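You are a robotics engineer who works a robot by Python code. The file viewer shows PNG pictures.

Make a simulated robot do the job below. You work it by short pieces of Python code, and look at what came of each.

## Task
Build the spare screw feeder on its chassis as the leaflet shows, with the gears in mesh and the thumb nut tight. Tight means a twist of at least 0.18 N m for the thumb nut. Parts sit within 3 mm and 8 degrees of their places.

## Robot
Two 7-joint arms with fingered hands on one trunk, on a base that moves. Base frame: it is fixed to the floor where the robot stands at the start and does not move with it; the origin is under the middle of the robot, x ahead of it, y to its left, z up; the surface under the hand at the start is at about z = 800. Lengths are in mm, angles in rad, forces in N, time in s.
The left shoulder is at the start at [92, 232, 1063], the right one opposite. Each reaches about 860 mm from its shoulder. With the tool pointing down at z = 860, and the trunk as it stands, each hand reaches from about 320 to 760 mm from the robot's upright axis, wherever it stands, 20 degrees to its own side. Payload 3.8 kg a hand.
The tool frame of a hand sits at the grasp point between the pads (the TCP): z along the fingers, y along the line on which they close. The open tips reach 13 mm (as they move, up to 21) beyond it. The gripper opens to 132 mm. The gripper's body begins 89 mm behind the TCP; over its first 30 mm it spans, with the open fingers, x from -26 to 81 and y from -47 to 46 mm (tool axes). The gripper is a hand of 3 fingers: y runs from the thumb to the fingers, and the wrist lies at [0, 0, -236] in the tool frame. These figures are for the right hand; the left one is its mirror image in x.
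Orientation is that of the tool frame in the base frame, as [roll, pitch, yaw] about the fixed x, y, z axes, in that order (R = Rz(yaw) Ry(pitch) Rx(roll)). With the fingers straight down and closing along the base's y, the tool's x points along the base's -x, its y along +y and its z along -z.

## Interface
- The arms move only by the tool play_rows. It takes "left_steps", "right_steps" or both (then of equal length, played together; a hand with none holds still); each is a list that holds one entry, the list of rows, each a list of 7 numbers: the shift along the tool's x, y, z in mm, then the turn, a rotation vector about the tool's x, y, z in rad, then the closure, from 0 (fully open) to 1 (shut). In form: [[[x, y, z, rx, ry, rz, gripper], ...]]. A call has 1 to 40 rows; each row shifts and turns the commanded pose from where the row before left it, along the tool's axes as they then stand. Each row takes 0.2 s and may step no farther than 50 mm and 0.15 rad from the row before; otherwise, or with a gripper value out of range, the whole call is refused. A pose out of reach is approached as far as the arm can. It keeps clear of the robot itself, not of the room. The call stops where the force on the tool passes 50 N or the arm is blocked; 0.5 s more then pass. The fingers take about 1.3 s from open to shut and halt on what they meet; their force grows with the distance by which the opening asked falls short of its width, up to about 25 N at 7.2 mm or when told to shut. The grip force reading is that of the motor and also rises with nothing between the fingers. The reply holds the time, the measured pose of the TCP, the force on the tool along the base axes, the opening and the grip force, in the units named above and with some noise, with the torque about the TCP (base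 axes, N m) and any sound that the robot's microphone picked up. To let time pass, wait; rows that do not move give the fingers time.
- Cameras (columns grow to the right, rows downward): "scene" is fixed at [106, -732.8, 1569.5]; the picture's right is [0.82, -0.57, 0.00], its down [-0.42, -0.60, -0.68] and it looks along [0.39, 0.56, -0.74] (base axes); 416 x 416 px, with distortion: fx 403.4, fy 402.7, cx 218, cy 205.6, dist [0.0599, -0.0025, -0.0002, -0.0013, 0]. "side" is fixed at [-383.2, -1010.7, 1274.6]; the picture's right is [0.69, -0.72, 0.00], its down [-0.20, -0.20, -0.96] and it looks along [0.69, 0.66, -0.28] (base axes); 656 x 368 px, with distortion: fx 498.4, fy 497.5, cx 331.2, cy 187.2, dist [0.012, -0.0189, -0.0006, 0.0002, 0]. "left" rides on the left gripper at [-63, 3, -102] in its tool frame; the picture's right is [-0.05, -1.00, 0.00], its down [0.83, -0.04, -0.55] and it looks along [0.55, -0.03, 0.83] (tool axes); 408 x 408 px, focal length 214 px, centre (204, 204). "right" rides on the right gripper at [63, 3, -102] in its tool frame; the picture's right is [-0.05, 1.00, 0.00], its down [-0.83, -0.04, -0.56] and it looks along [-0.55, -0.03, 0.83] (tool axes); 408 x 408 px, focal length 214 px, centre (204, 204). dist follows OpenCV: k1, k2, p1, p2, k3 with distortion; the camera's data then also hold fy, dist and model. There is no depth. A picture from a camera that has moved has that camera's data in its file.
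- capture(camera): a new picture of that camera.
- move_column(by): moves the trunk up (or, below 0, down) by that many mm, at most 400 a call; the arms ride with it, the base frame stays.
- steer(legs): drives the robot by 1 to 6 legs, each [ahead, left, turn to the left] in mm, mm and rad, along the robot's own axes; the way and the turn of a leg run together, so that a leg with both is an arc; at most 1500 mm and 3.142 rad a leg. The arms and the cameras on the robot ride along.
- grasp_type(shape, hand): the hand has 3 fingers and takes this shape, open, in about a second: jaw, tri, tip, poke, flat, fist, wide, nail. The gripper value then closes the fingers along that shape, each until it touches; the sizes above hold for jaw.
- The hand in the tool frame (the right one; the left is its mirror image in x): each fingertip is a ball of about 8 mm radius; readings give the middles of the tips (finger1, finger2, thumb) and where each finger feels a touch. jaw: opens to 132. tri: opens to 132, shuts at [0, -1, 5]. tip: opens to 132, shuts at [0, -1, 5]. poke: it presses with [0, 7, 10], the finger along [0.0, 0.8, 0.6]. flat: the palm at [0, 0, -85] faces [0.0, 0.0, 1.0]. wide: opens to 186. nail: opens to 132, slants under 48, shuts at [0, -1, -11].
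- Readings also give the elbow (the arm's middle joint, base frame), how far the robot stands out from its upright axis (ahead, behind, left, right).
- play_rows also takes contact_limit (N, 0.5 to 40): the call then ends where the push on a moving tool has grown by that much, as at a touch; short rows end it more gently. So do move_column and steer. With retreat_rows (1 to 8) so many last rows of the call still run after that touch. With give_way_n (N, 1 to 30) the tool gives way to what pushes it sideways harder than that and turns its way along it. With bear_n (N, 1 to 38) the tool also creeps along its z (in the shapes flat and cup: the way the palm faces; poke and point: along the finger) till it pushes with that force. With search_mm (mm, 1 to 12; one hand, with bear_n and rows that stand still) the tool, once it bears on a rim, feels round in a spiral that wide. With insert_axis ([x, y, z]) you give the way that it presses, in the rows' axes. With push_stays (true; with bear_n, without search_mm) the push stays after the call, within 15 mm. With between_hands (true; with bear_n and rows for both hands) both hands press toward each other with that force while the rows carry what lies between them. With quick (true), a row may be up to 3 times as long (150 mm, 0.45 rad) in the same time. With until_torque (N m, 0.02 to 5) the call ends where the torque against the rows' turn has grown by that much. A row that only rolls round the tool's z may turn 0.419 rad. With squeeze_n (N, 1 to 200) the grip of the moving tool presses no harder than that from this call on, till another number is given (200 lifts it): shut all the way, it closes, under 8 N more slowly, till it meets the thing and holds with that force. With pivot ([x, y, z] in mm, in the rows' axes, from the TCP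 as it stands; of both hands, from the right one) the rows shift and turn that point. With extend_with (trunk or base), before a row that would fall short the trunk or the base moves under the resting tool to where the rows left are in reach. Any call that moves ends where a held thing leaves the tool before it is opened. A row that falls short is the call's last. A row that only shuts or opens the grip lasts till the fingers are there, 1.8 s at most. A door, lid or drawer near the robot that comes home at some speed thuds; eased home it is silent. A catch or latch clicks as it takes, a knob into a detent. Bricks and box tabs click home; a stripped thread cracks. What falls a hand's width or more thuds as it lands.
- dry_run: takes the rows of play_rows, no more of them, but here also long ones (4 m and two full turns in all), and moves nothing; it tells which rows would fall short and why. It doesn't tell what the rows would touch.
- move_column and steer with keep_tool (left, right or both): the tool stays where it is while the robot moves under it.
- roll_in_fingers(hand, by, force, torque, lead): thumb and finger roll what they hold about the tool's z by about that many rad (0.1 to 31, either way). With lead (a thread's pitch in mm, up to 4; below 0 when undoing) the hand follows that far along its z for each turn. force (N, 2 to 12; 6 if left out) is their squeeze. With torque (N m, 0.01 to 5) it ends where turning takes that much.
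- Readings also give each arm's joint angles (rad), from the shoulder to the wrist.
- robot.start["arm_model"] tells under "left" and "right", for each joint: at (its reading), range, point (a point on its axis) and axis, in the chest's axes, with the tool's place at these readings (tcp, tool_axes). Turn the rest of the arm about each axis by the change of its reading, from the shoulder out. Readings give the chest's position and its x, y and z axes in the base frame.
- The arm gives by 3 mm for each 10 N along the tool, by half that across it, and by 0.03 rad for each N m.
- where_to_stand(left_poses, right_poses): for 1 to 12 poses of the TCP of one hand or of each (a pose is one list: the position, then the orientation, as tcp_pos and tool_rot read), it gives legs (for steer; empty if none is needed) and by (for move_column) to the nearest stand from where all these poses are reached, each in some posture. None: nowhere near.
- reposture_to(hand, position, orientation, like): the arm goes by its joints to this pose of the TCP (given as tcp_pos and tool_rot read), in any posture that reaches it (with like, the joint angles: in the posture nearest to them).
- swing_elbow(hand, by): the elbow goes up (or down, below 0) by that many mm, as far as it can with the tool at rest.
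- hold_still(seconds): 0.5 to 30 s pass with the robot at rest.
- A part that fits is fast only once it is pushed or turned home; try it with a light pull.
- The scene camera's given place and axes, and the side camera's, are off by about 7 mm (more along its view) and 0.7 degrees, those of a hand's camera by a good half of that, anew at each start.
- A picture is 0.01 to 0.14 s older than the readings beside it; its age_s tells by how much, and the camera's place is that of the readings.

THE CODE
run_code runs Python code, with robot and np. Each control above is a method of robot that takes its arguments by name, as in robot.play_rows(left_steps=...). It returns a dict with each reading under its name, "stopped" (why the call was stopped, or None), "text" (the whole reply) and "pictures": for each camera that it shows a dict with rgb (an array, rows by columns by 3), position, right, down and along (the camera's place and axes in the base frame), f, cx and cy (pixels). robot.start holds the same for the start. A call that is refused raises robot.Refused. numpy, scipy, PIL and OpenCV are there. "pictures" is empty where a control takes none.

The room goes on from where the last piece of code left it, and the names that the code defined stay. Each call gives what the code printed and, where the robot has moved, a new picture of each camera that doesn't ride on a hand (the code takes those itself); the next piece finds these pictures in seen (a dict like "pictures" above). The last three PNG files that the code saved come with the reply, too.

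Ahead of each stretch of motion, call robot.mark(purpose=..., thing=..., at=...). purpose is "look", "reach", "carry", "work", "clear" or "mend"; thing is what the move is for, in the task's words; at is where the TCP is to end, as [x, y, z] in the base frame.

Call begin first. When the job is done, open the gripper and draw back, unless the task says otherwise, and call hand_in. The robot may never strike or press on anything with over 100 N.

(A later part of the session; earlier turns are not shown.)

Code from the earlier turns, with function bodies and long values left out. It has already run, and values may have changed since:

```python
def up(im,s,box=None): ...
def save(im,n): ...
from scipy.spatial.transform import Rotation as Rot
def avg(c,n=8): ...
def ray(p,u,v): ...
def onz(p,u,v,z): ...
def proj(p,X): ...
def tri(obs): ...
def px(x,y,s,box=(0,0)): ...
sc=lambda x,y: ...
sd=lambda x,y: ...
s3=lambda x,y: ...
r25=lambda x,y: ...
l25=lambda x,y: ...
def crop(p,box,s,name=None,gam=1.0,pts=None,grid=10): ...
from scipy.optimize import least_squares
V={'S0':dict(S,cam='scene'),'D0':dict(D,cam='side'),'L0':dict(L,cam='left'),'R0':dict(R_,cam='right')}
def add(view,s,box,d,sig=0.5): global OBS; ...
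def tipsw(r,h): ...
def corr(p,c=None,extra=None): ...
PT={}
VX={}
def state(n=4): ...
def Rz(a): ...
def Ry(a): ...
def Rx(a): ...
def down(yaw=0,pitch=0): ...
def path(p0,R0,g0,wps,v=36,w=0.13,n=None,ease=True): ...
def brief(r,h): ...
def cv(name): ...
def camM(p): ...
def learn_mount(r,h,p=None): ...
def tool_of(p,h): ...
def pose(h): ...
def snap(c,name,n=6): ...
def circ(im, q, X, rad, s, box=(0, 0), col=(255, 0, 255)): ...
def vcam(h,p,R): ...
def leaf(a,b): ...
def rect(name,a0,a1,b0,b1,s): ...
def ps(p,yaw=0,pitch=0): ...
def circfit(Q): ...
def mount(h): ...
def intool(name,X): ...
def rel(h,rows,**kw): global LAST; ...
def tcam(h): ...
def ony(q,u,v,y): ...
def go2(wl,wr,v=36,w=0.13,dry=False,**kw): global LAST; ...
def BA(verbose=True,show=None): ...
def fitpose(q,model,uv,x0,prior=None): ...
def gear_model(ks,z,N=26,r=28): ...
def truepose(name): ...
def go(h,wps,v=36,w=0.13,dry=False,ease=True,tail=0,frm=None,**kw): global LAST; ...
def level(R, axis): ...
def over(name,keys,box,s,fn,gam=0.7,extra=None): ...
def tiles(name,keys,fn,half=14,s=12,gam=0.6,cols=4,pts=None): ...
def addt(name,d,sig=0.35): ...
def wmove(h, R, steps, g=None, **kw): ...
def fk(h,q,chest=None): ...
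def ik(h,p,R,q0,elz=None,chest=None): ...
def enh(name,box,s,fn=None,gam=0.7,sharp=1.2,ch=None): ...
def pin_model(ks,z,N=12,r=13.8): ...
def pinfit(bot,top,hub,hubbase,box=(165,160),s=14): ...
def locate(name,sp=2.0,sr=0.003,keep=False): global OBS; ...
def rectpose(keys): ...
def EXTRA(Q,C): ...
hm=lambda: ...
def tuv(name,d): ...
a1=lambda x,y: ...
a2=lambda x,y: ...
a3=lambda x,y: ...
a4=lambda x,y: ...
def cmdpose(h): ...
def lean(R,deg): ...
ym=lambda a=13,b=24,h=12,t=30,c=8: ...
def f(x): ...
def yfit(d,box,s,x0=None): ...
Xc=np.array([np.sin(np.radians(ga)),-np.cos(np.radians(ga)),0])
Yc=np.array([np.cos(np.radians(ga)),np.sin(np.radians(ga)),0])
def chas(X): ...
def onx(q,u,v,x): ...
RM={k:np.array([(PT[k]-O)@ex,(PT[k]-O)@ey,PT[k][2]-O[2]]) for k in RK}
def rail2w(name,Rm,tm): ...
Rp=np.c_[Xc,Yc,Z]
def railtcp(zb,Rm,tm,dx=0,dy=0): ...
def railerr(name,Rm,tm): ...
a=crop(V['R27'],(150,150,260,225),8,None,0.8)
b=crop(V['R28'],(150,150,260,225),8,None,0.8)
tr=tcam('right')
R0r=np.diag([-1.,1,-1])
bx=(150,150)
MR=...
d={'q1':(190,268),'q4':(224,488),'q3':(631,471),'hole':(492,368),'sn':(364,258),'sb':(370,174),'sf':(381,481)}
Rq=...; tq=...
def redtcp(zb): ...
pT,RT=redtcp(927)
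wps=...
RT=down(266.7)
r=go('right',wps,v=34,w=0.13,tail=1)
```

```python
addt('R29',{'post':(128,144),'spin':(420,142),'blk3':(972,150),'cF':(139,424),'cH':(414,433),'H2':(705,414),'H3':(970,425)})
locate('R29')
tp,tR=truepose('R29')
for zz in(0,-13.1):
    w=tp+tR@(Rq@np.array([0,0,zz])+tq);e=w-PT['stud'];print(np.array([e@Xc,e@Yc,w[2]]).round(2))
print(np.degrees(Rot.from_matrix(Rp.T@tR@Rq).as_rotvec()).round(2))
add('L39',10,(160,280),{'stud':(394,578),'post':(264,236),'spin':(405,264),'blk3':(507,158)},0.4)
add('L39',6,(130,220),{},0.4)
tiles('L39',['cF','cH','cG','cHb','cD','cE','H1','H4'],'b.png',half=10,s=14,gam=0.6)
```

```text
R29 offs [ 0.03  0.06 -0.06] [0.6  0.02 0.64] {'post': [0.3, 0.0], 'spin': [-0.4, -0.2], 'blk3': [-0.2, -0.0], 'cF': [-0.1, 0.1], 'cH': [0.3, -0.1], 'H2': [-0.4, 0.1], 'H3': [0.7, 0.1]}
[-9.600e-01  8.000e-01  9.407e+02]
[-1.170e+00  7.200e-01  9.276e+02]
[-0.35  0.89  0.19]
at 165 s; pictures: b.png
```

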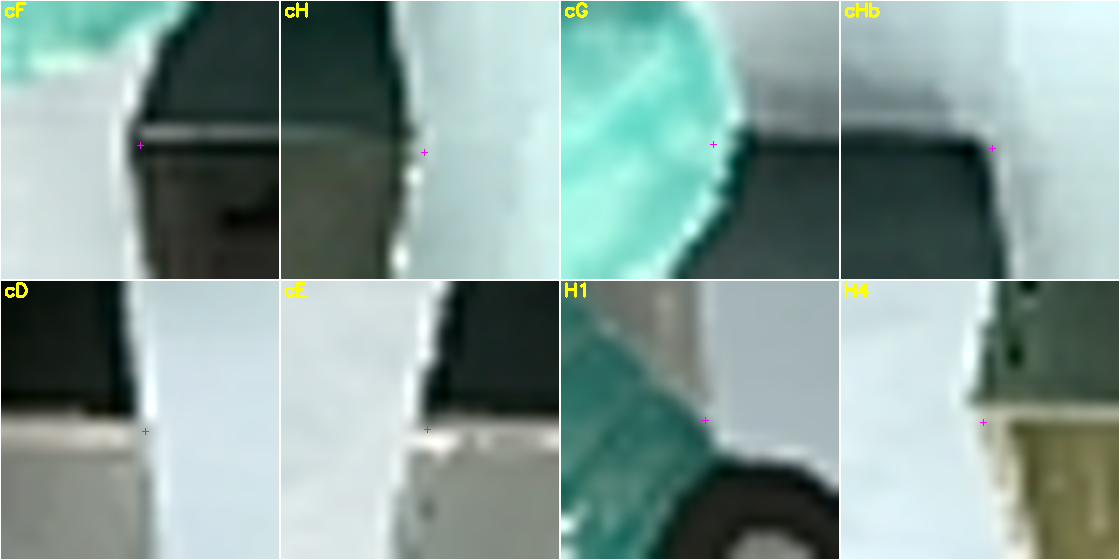

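```python
addt('L39',{'cF':(131,135),'cH':(414,135),'cHb':(986,137),'cD':(138,418),'cE':(418,420),'H4':(972,403)})
locate('L39')
c=1.1*Xc-0.8*Yc
robot.mark(purpose='carry',thing='red clamp',at=(tp+c-[0,0,34]).tolist())
r=wmove('right',tR,[c+[0,0,-3]]+[[0,0,-2]]*5+[[0,0,-4]]*4+[[0,0,-2]]*3,contact_limit=4)
snap('right','R30',10);snap('left','L40',10);print(V['R30']['tcp'])
crop(V['R30'],(130,100,290,260),6,'a.png',0.8)
enh('L40',(160,280,240,385),10,'c.png')
```

```text
L39 offs [-0.11  0.06 -0.01] [ 0.51 -0.75  0.13] {'stud': [-0.2, 0.0], 'post': [-0.4, -0.0], 'spin': [-0.1, -1.5], 'blk3': [0.1, -0.3], 'cF': [0.0, -0.0], 'cH': [0.2, 0.4], 'cHb': [-0.0, 0.0], 'cD': [-0.0, 0.2], 'cE': [0.1, -0.1], 'H4': [0.2, 0.6]}
t 167.7 stopped: stopped in row 11 (right hand): the force on the tool changed by as much as was asked; the commanded pose now lies on the row's line, as far along as the tool got | right [442.0, -263.4, 915.6] [-3.134, -0.007, 1.512] F [1.7, -0.4, -0.5] T [0.02, -0.04, 0.02] w 27.0 gf 9.0 j [2.218, 1.005, -1.279, 2.14, -1.26, 1.56, -1.449]
    right_touch: [[10.9, 14.9, 5.0], [-8.1, 16.1, 5.0], [0.0, -14.2, 2.4]]
    right joints allow a turn about the tool's z of: [4.712, -1.571]
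    stopped in row 11 (right hand): the force on the tool changed by as much as was asked; the commanded pose now lies on the row's line, as far along as the tool got
[ 443.44084616 -262.41008388  915.58747288]
at 168 s; pictures: scene, side, a.png, c.png
```

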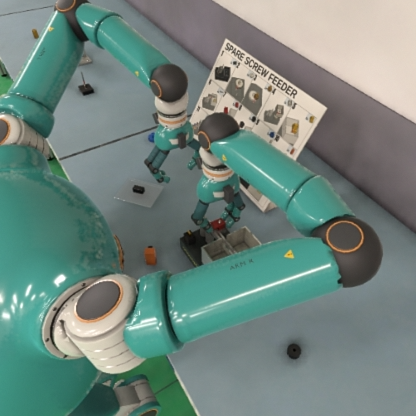

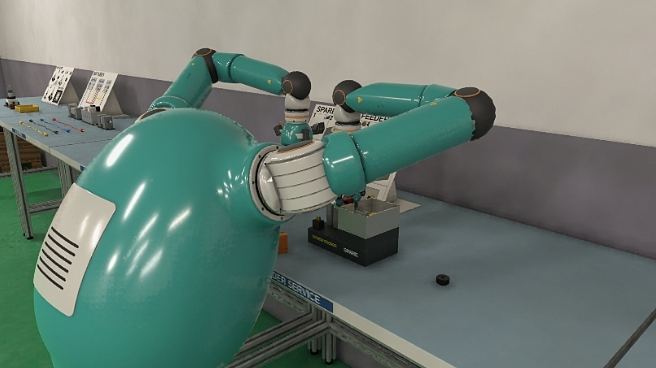

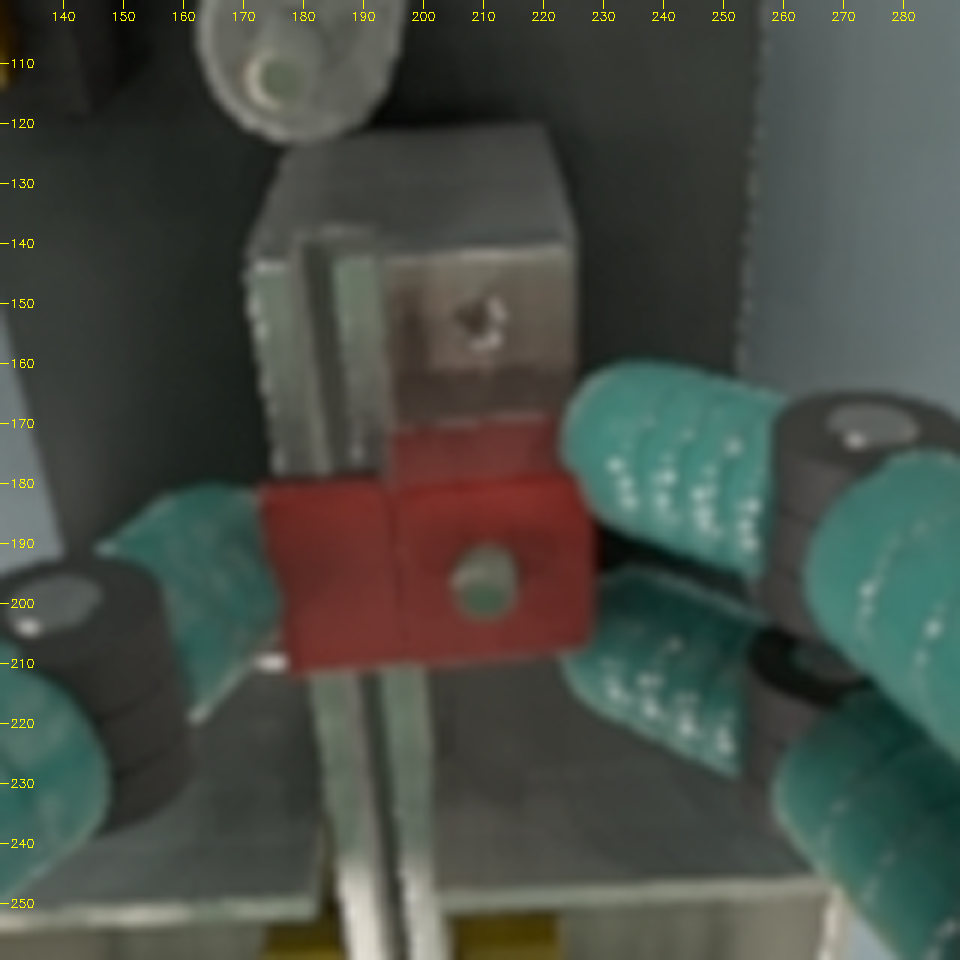

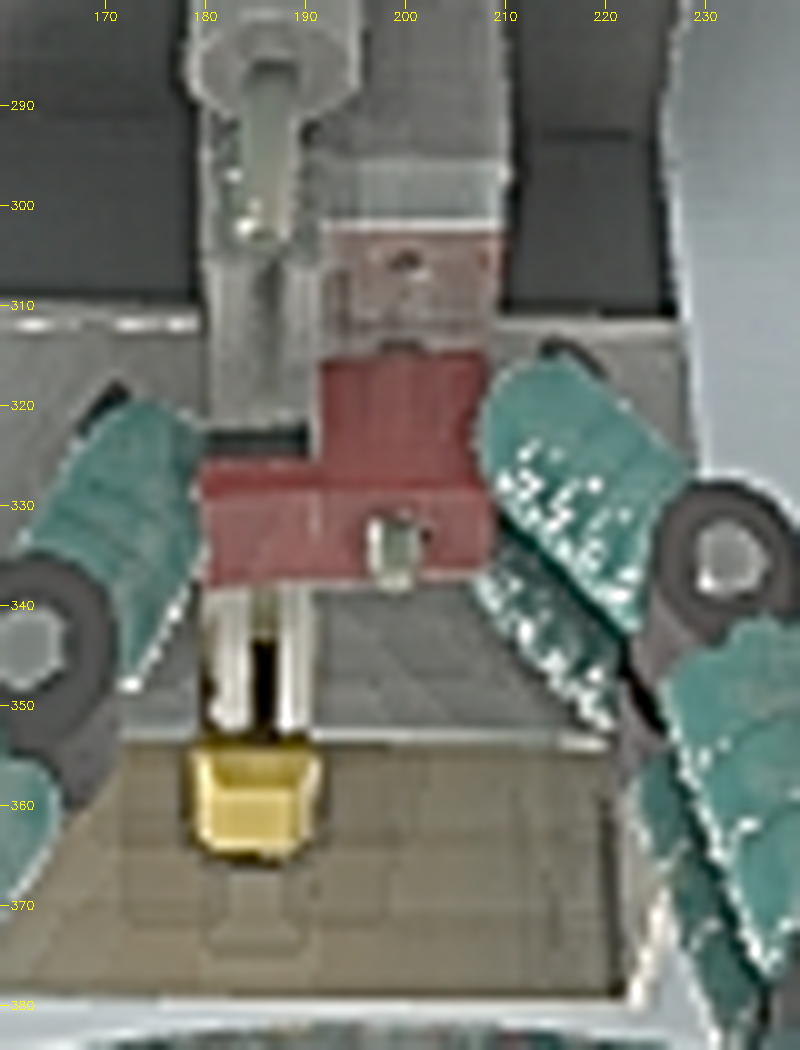

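```python
enh('R30',(165,130,235,220),12,'a.png',gam=0.8,sharp=1.0)
tiles('R30',['post','spin','blk2','blk3','cF','cH','H2','H3'],'b.png',half=10,s=14,gam=0.6)
print(cmdpose('right')[0],V['R30']['tcp'])
```

```text
[ 441.43894575 -263.07121405  915.81694231] [ 443.44084616 -262.41008388  915.58747288]
at 168 s; pictures: scene, side, a.png, b.png
```

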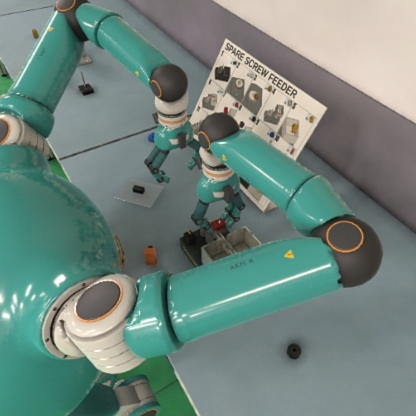

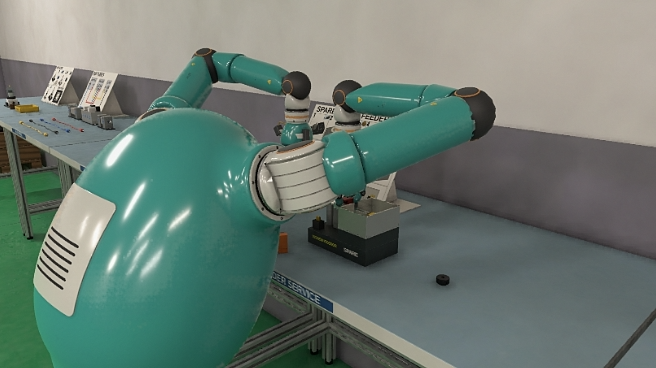

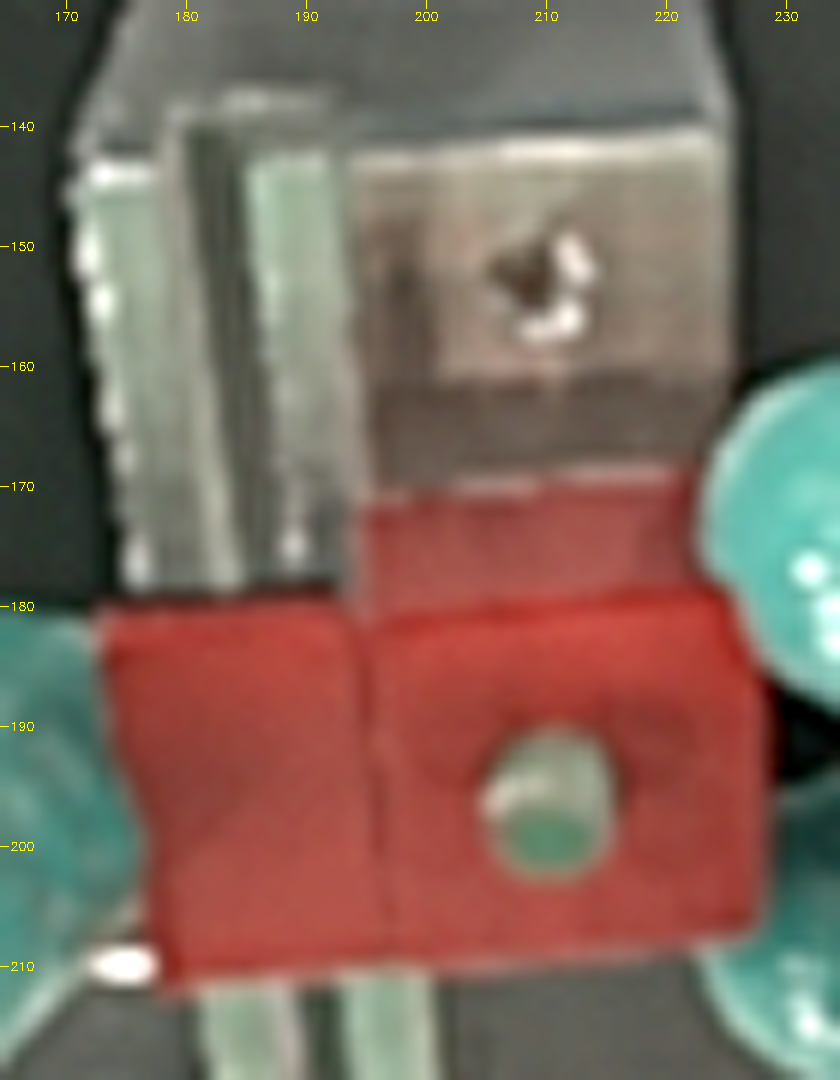

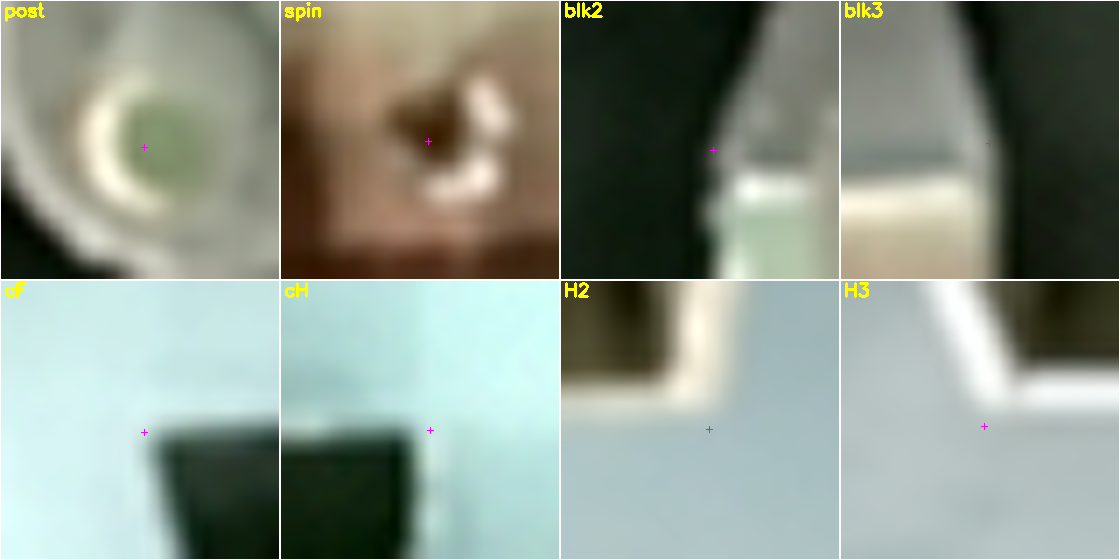

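```python
addt('R30',{'post':(148,142),'spin':(440,138),'blk3':(1000,150),'cF':(150,430),'cH':(418,424),'H2':(722,412),'H3':(978,412)})
locate('R30');tp,tR=truepose('R30')
w=tp+tR@(Rq@np.array([0,0,-6.])+tq);e=w-PT['stud'];print(np.array([e@Xc,e@Yc,w[2]]).round(2))
r=wmove('right',tR,[1.2*Yc+[0,0,0.2],[0,0,-1.5],[0,0,-2],[0,0,-2],[0,0,-1.5],[0,0,-1]],contact_limit=5)
snap('right','R31',10);snap('left','L41',10);print(V['R31']['tcp'])
crop(V['R31'],(130,100,290,260),6,'a.png',0.8)
enh('L41',(160,280,240,385),10,'c.png')
```

```text
R30 offs [-0.09  0.04  0.09] [-0.27  0.04  0.6 ] {'post': [0.3, 0.1], 'spin': [-0.5, -0.2], 'blk3': [-0.5, -0.8], 'cF': [-0.1, 0.1], 'cH': [0.8, 0.2], 'H2': [-0.7, 0.3], 'H3': [1.1, 0.3]}
[1.2000e-01 1.7000e-01 9.0786e+02]
t 169.4 stopped: stopped in row 6 (right hand): the force on the tool changed by as much as was asked; the commanded pose now lies on the row's line, as far along as the tool got | right [443.3, -263.4, 911.8] [-3.141, -0.002, 1.51] F [1.8, -0.7, 1.3] T [-0.01, -0.08, 0.0] w 26.3 gf 9.1 j [2.211, 1.002, -1.283, 2.143, -1.274, 1.559, -1.445]
    right_touch: [[10.4, 14.5, 3.7], [-8.9, 14.8, 4.2], [0.1, -16.2, -0.5]]
    right joints allow a turn about the tool's z of: [4.712, -1.571]
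    stopped in row 6 (right hand): the force on the tool changed by as much as was asked; the commanded pose now lies on the row's line, as far along as the tool got
[ 443.18613928 -262.84300055  912.96503035]
at 169 s; pictures: scene, side, a.png, c.png
```

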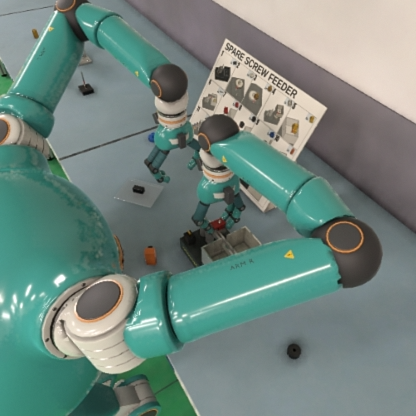

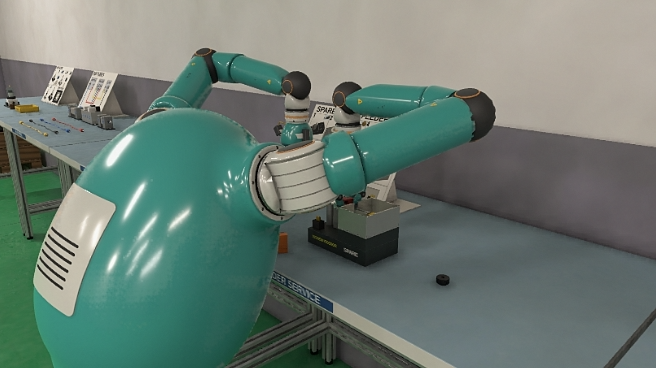

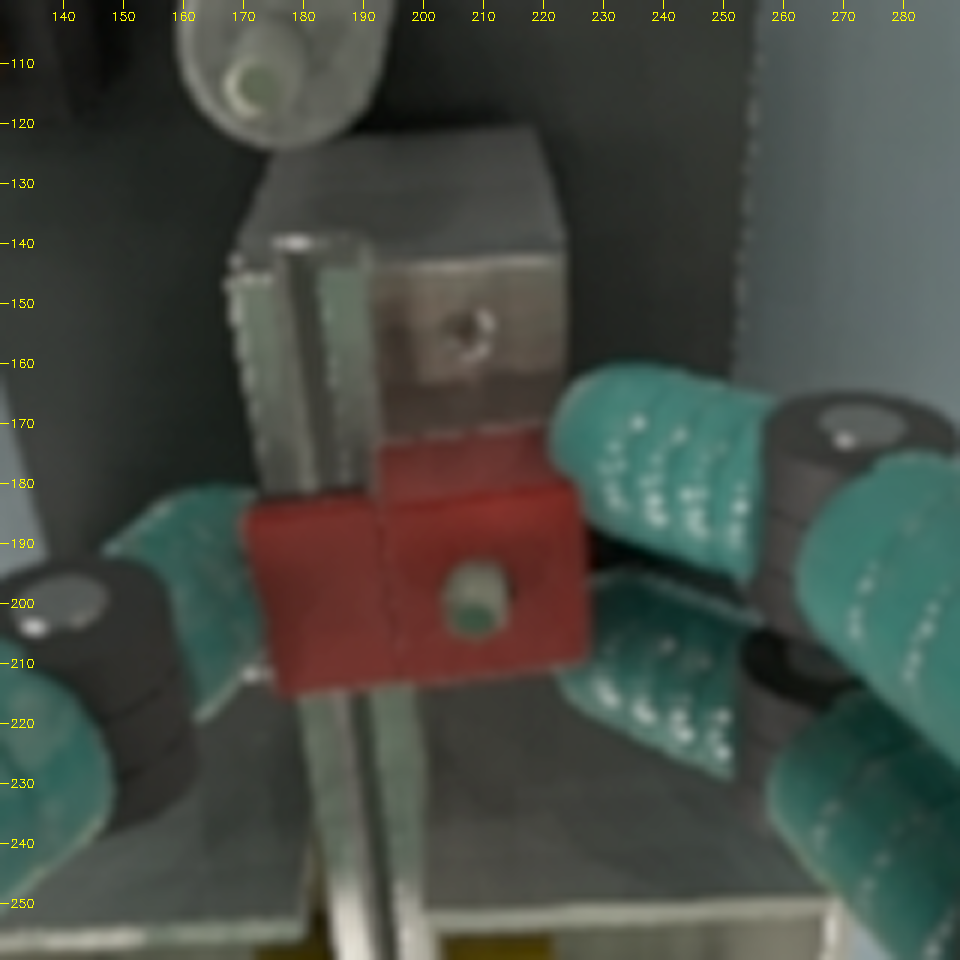

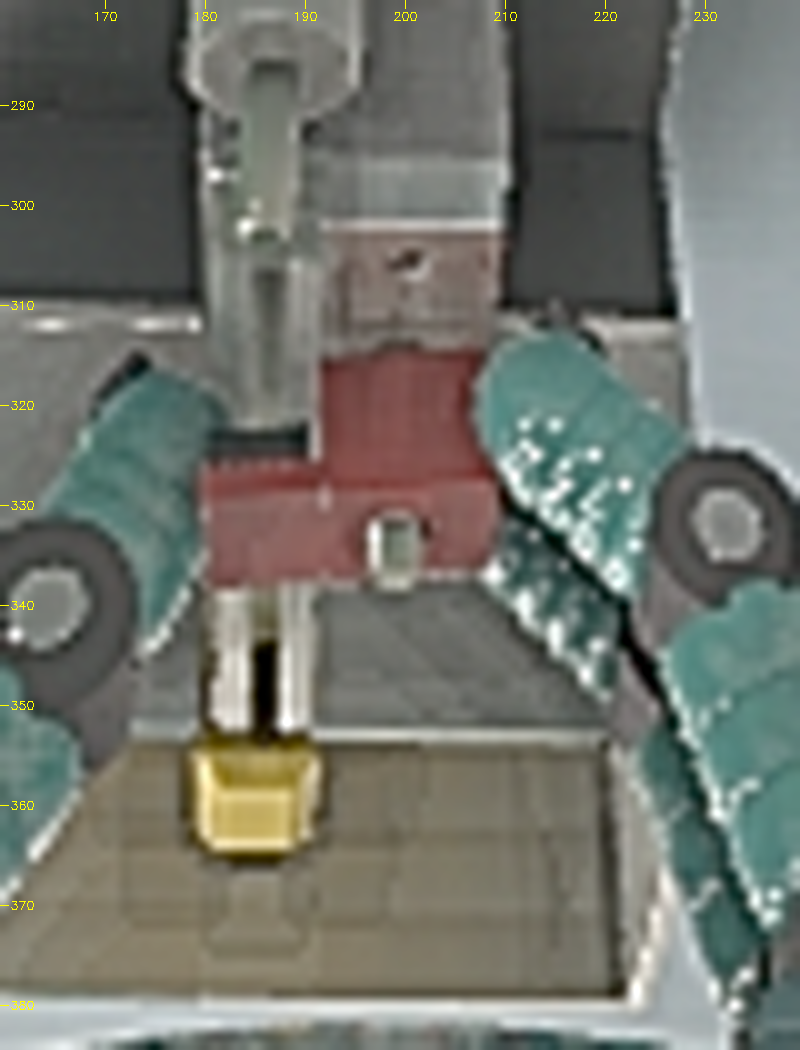

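```python
robot.mark(purpose='mend',thing='red clamp',at=[443.5,-263,915.5])
r=rel('right',[[0,0,0,0,0,0,0.73],[0,0,0,0,0,0,0.73],[0,0,0,0,0,0,0.73],[0,0,-3,0,0,0,0.73],[0,0,0,0,0,0,0.73],[0,0,0,0,0,0,0.73]])
print(r['right_fingertips'])
snap('right','R32',10);snap('left','L42',10);print(V['R32']['tcp'])
crop(V['R32'],(130,100,290,260),6,'a.png',0.8)
enh('L42',(160,280,240,385),10,'c.png')
```

```text
t 171.4 stopped: None | right [441.2, -262.7, 916.2] [-3.139, -0.002, 1.51] F [0.1, -0.1, 0.1] T [-0.02, 0.01, -0.02] w 35.5 gf 0.2 j [2.217, 1.002, -1.278, 2.14, -1.265, 1.564, -1.445]
    right_mean force: [-0.05, 0.1, 0.17]
    right joints allow a turn about the tool's z of: [4.712, -1.571]
[[11.9, 25.4, 4.9], [-12.7, 24.7, 5.0], [-0.1, -26.9, 4.1]]
[ 443.01973696 -262.86130415  916.1803019 ]
at 171 s; pictures: scene, side, a.png, c.png
```

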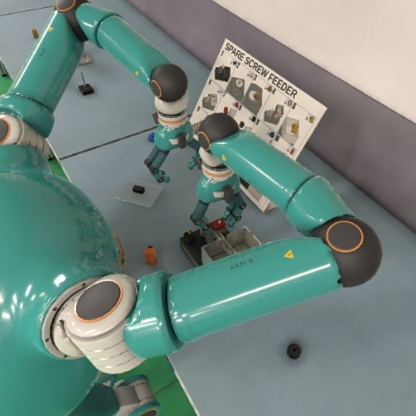

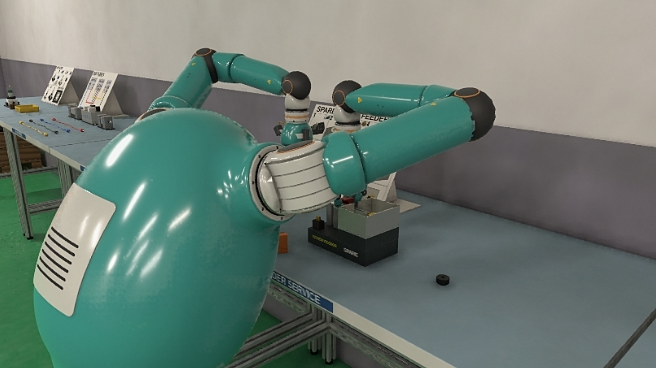

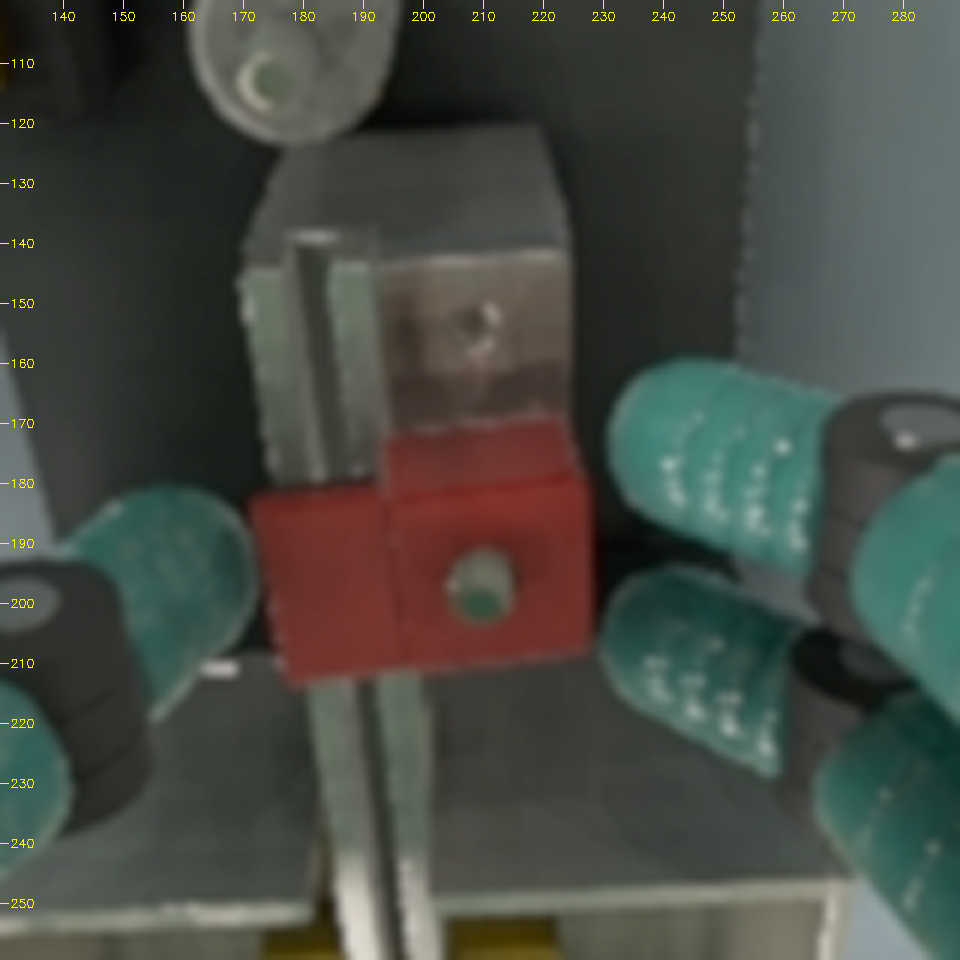

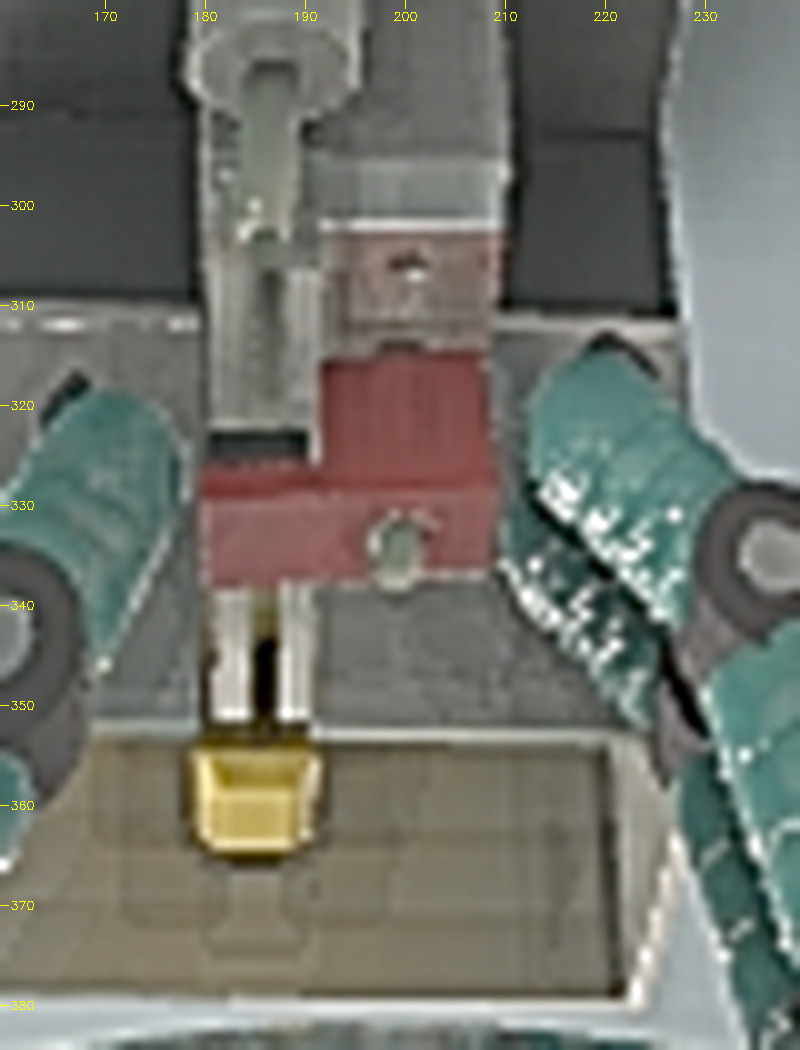

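```python
enh('R32',(165,130,235,220),12,'a.png',gam=0.8,sharp=1.0)
tiles('R32',['post','spin','blk2','blk3','cF','cH','H2','H3'],'b.png',half=10,s=14,gam=0.6)
enh('L42',(174,298,216,342),24,'c.png',sharp=0.6)
```

```text
at 171 s; pictures: a.png, b.png, c.png
```

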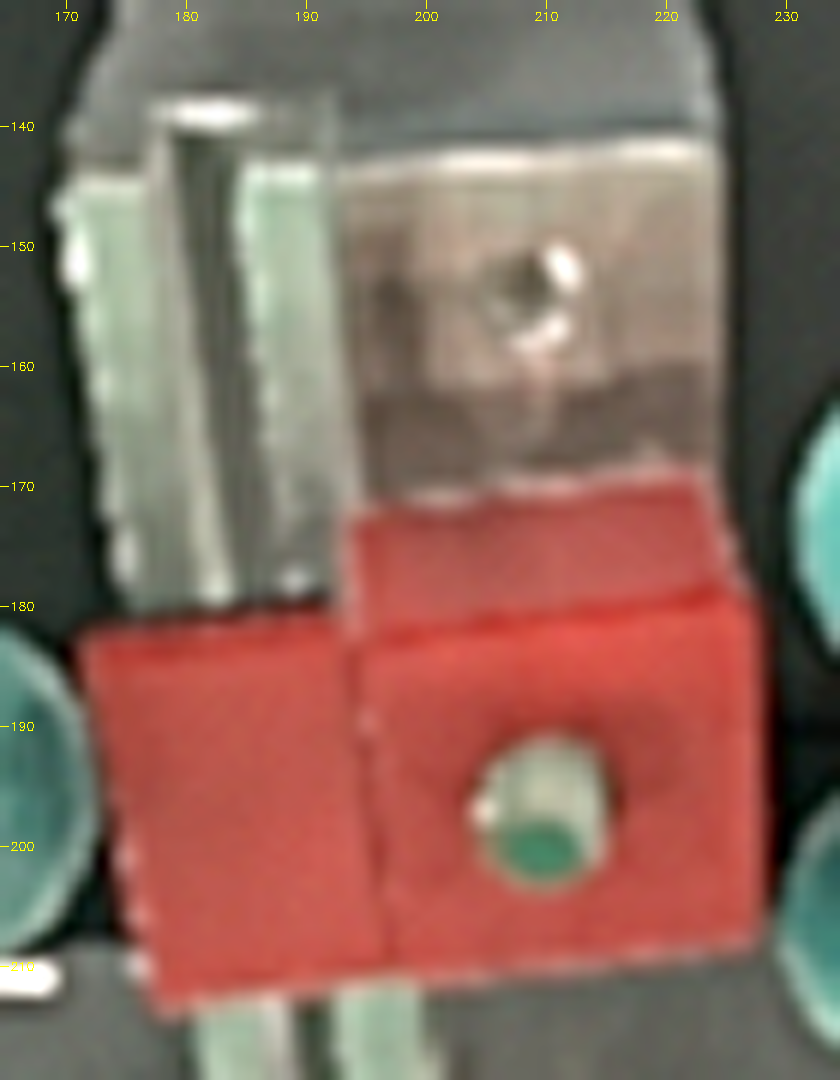

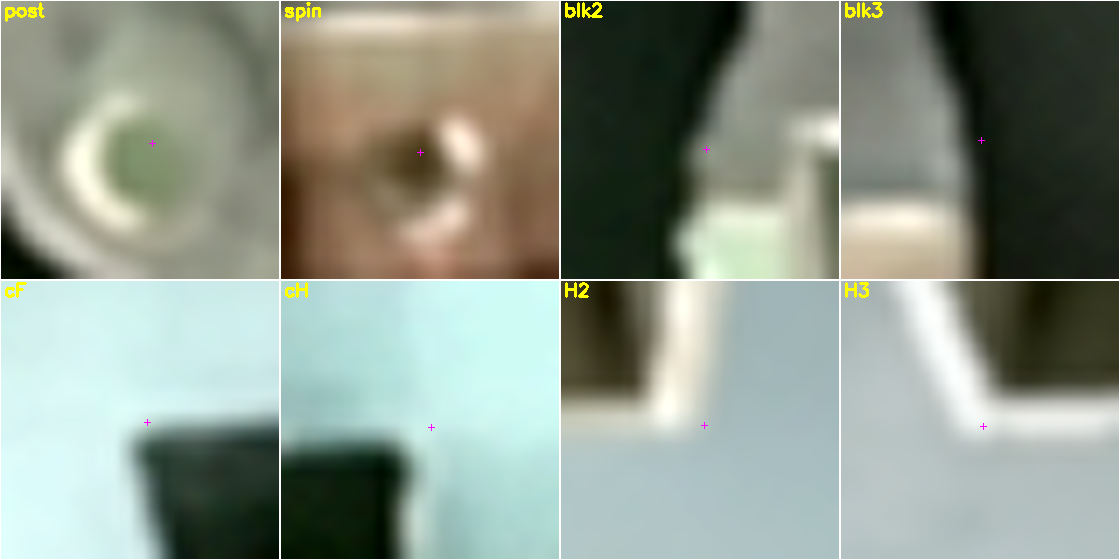

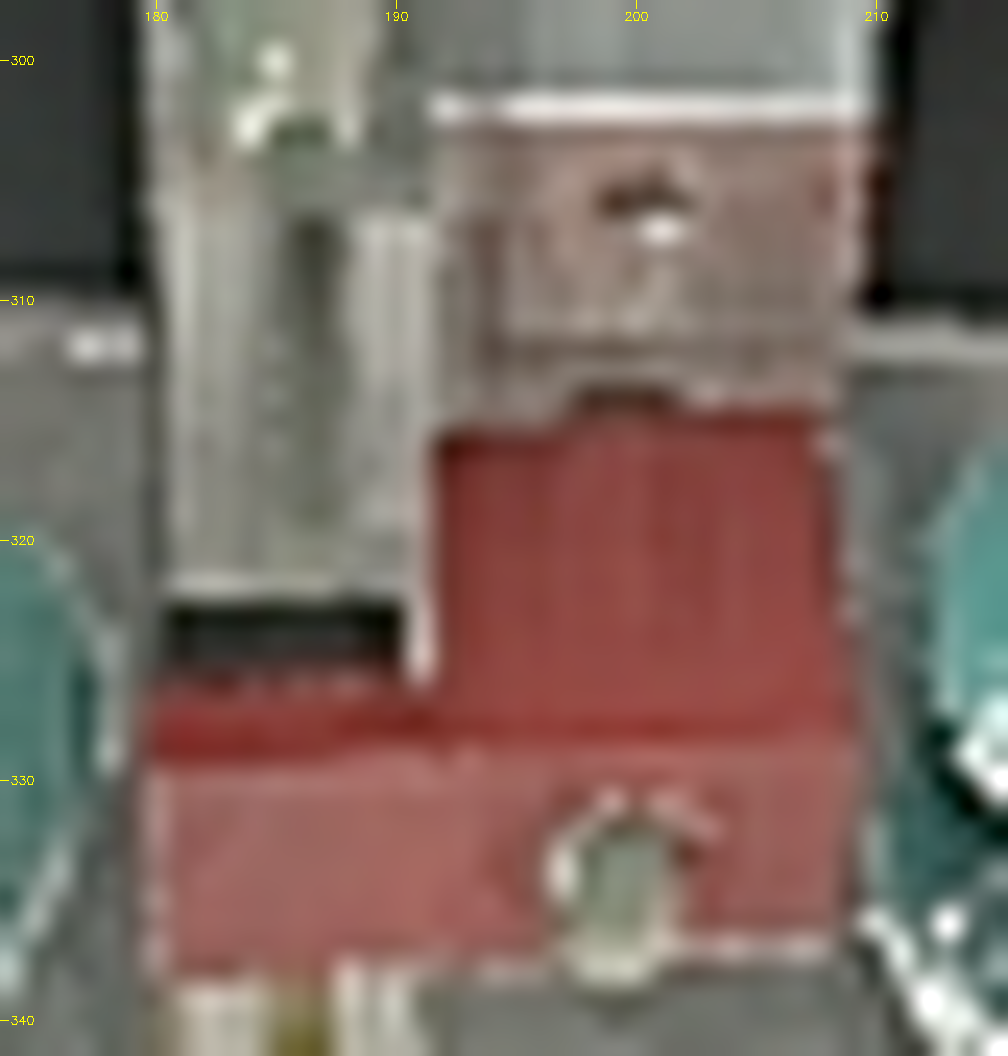

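```python
addt('R32',{'post':(138,162),'spin':(418,170),'blk3':(970,163),'cF':(132,433),'cH':(410,442),'H2':(698,438),'H3':(958,442)})
add('R32',12,(165,130),{'stud':(540,848)},0.5)
locate('R32');tp,tR=truepose('R32')
VX['L42']=VX['L39'];V['L42'].update({k:V['L39'][k] for k in('position','right','down','along','tcp','R')})
MR={'q1':(-9.85,-20.6,0),'q4':(9.85,-20.6,0),'q3':(9.85,9.9,0),'q2':(-9.85,9.9,0),'sn':(-9.85,-8.5,0),'sb':(-9.85,-8.5,-13.1),'sf':(9.85,-8.5,0),'q2b':(-9.85,9.9,-13.1)}
dR={'q1':(80,668),'q4':(158,1018),'q3':(764,942),'q2':(760,600),'sn':(354,640),'sb':(350,517),'sf':(391,985),'q2b':(702,470)}
dL={'q1':(152,768),'q4':(165,982),'q3':(852,945),'q2':(862,735),'sb':(438,434),'q2b':(835,408)}
def f(x):
    R=Rp@Rot.from_rotvec(x[:3]).as_matrix();o=PT['stud']+Rp@x[3:6]
    a=proj(cv('R32'),[o+R@np.array(MR[k]) for k in dR])-[px(*dR[k],12,(165,130)) for k in dR]
    b=proj(cv('L42'),[o+R@np.array(MR[k]) for k in dL])-[px(*dL[k],24,(174,298)) for k in dL]
    return np.r_[a.ravel(),b.ravel()]/0.3
s=least_squares(f,np.r_[0,0,0,0,0,-6.]);print((s.fun*.3).round(1),np.degrees(s.x[:3]).round(1),s.x[3:].round(2))
R_=Rot.from_rotvec(s.x[:3]).as_matrix()
for c in [(-9.85,-8.5,-13.1),(9.85,-8.5,-13.1),(0,0,-13.1)]: print(c,(R_@np.array(c)+s.x[3:]).round(2))
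print('hand',np.degrees(Rot.from_matrix(Rp.T@tR@R0r).as_rotvec()).round(2),(Rp.T@(tp-PT['stud'])).round(2))
for x,y in [(330,170),(352,500),(420,990),(440,1070)]: print('rail edge',(Rp.T@(onz(cv('R32'),*px(x,y,12,(165,130)),900.3)-PT['stud'])).round(2))
```

```text
R32 offs [0.09 0.19 0.  ] [ 0.59  0.45 -0.51] {'post': [-0.0, -0.1], 'spin': [-0.8, -0.1], 'blk3': [-0.2, -0.5], 'cF': [0.0, 0.1], 'cH': [0.6, 0.1], 'H2': [-0.4, 0.0], 'H3': [0.8, 0.1], 'stud': [0.3, 0.8]}
[ 0.9  0.1 -0.  -0.5 -0.   0.1 -0.5 -0.4 -0.   0.  -0.4 -0.2  0.6  0.
  0.8  0.3 -0.3  0.  -0.2  0.1 -0.6 -0.2 -0.3 -0.4 -0.7  0.5 -0.2  0.6] [-3.9  0.9  1.5] [-0.52  0.62 -4.14]
(-9.85, -8.5, -13.1) [-10.33  -8.99 -16.47]
(9.85, -8.5, -13.1) [  9.36  -8.49 -16.8 ]
(0, 0, -13.1) [ -0.71  -0.26 -17.21]
hand [-0.2   0.48 -0.3 ] [-0.03 -4.58 -3.82]
rail edge [-26.81  -8.35 -19.19]
rail edge [ -9.82  -8.8  -19.19]
rail edge [ 21.05  -7.59 -19.19]
rail edge [ 26.9   -6.84 -19.19]
at 171 s; pictures: none, as the robot has not moved
```

```python
th=np.radians(3.5)
r=rel('right',[[0,0.3,0,th,0,0,0.73]])
r=rel('right',[[0,0,0,0,0,0,1]],squeeze_n=8)
print(r['right_fingertips'])
snap('left','L43',8)
th2=np.radians(4.5)
r=rel('right',[[0,0,-1.2,-th2/2,0,0,1],[0,0.4,0,-th2/2,0,0,1],[0,0,0,0,0,0,1]],pivot=[0,5.3,2.5])
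snap('right','R33',10);snap('left','L44',10);print(V['R33']['tcp'])
enh('R33',(165,130,235,220),12,'a.png',gam=0.8,sharp=1.0)
save(np.hstack([enh('L43',(170,298,220,345),14,None,sharp=0.6),enh('L44',(170,298,220,345),14,None,sharp=0.6)]),'c.png')
```

```text
t 172.0 stopped: None | right [442.5, -263.8, 914.8] [-3.074, 0.0, 1.516] F [0.1, -0.4, 0.9] T [0.01, 0.0, -0.03] w 35.6 gf 0.0 j [2.199, 0.997, -1.272, 2.091, -1.215, 1.58, -1.491]
    right joints allow a turn about the tool's z of: [4.887, -1.571]
t 172.9 stopped: None | right [442.3, -263.9, 914.8] [-3.076, 0.002, 1.512] F [-1.4, -0.1, -0.3] T [0.04, 0.01, 0.01] w 28.4 gf 8.3 j [2.199, 0.997, -1.272, 2.093, -1.216, 1.58, -1.491]
    right_mean force: [-0.16, -0.06, 0.02]
    right_touch: [[11.6, 15.6, 5.8], [-8.0, 15.5, 5.1], [0.1, -15.2, 2.0]]
    right joints allow a turn about the tool's z of: [4.887, -1.571]
[[11.9, 22.0, 5.3], [-12.1, 21.6, 4.6], [0.5, -21.7, 4.5]]
t 174.0 stopped: None | right [442.2, -263.8, 915.3] [3.129, -0.004, 1.513] F [-1.0, -0.2, 0.2] T [0.0, 0.0, 0.02] w 27.2 gf 7.9 j [2.217, 1.004, -1.272, 2.154, -1.279, 1.566, -1.431]
    right_touch: [[11.2, 15.3, 4.6], [-7.6, 15.9, 3.8], [0.2, -15.3, 0.1]]
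    right joints allow a turn about the tool's z of: [4.712, -1.571]
[ 441.89668535 -263.77607848  914.7107059 ]
at 174 s; pictures: scene, side, a.png, c.png
```

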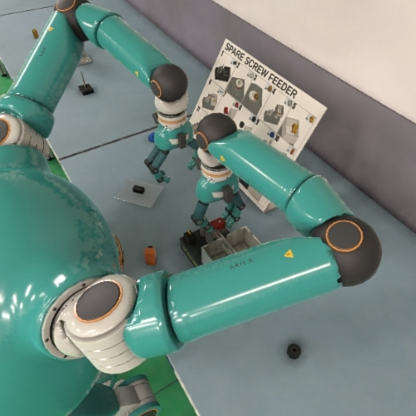

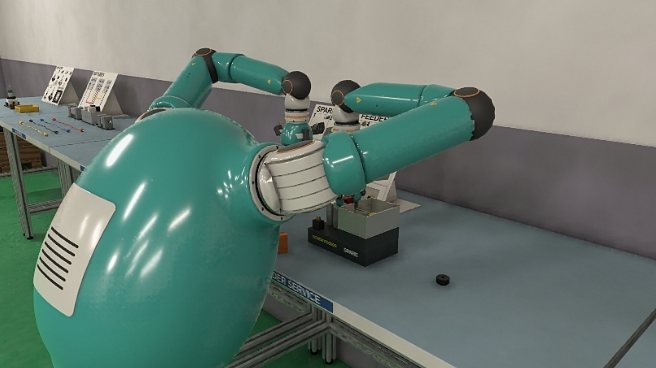

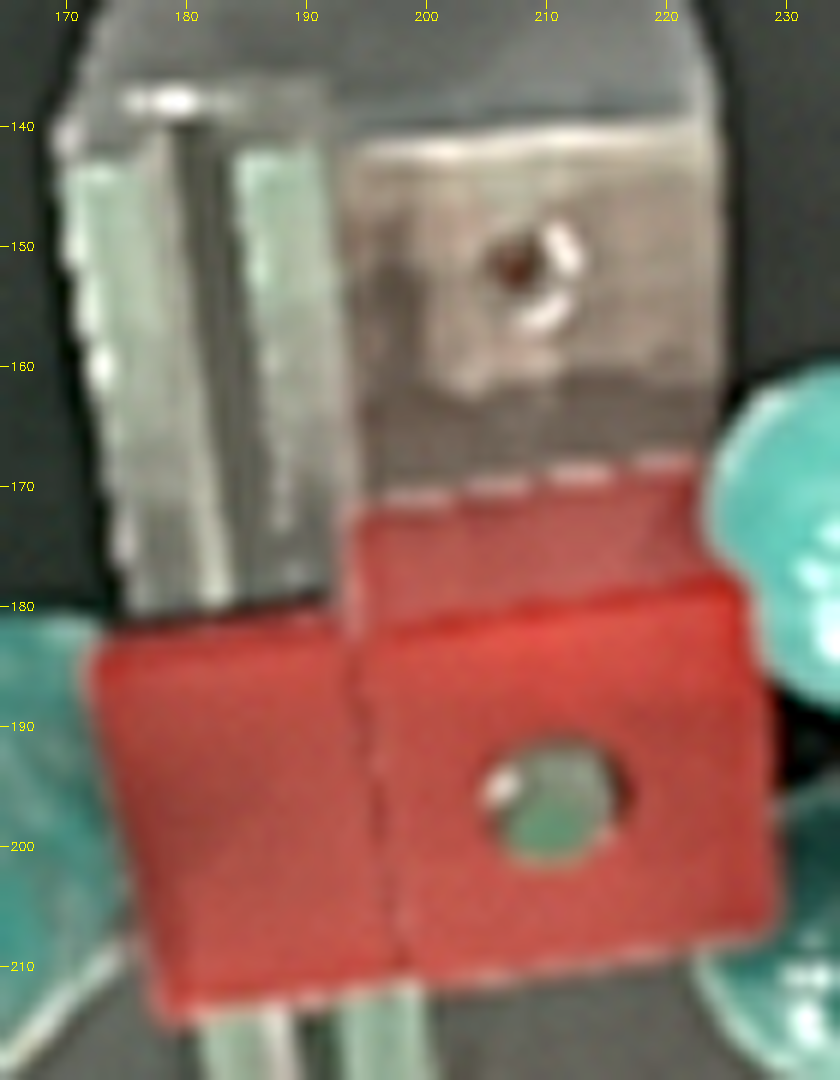

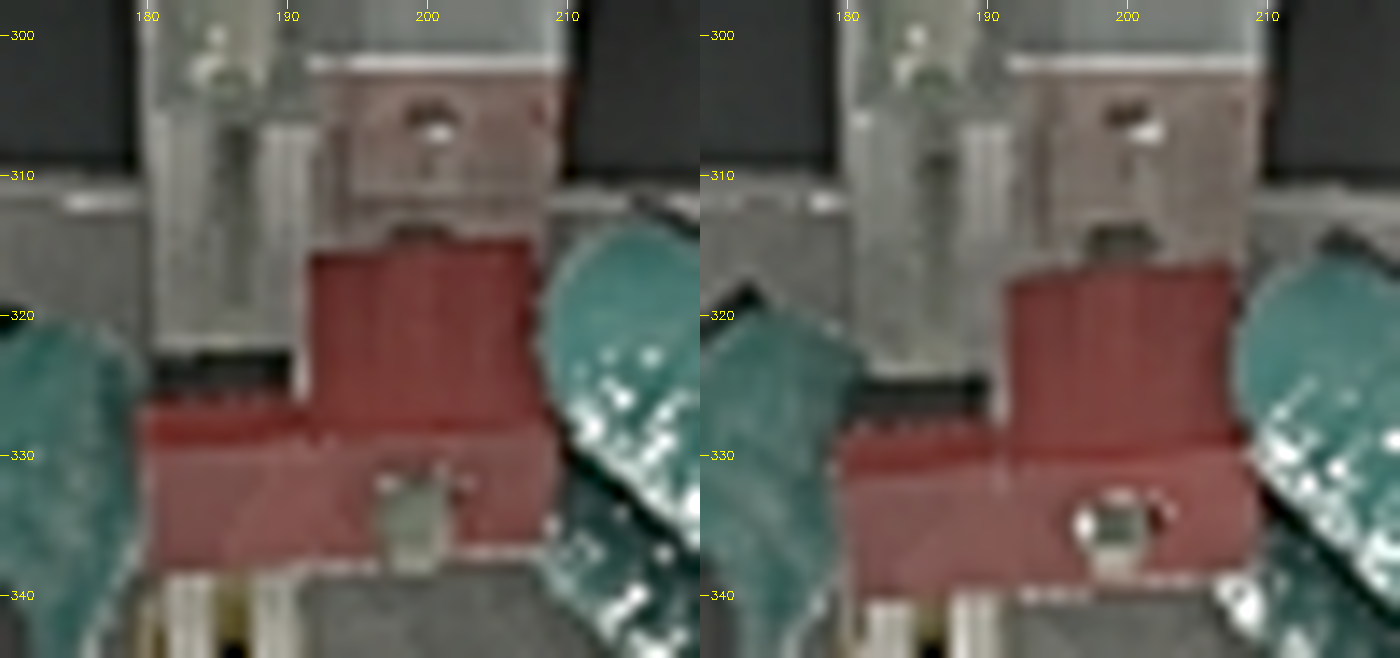

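```python
def railpts(zb=887.0,dy=0.):
    Op=PT['stud']-Rp@np.r_[RM['railH'][:2],0]+dy*Yc;Op[2]=zb
    return {k:Op+Rp@RM[k] for k in RM}
rp=railpts()
crop(V['L39'],(170,280,220,360),14,'a.png',0.7,pts=proj(cv('L39'),[rp[k] for k in rp]+[PT[k] for k in('blk2','blk3','stud','post','spin')]))
tiles('L37',['post','blk2','blk3','cF','cH','H1','H4','H2','H3','stud','spin','sock4'],'b.png',half=10,s=14,gam=0.6)
enh('L37',(180,90,275,210),10,'c.png',sharp=0.6)
```

```text
at 174 s; pictures: a.png, b.png, c.png
```

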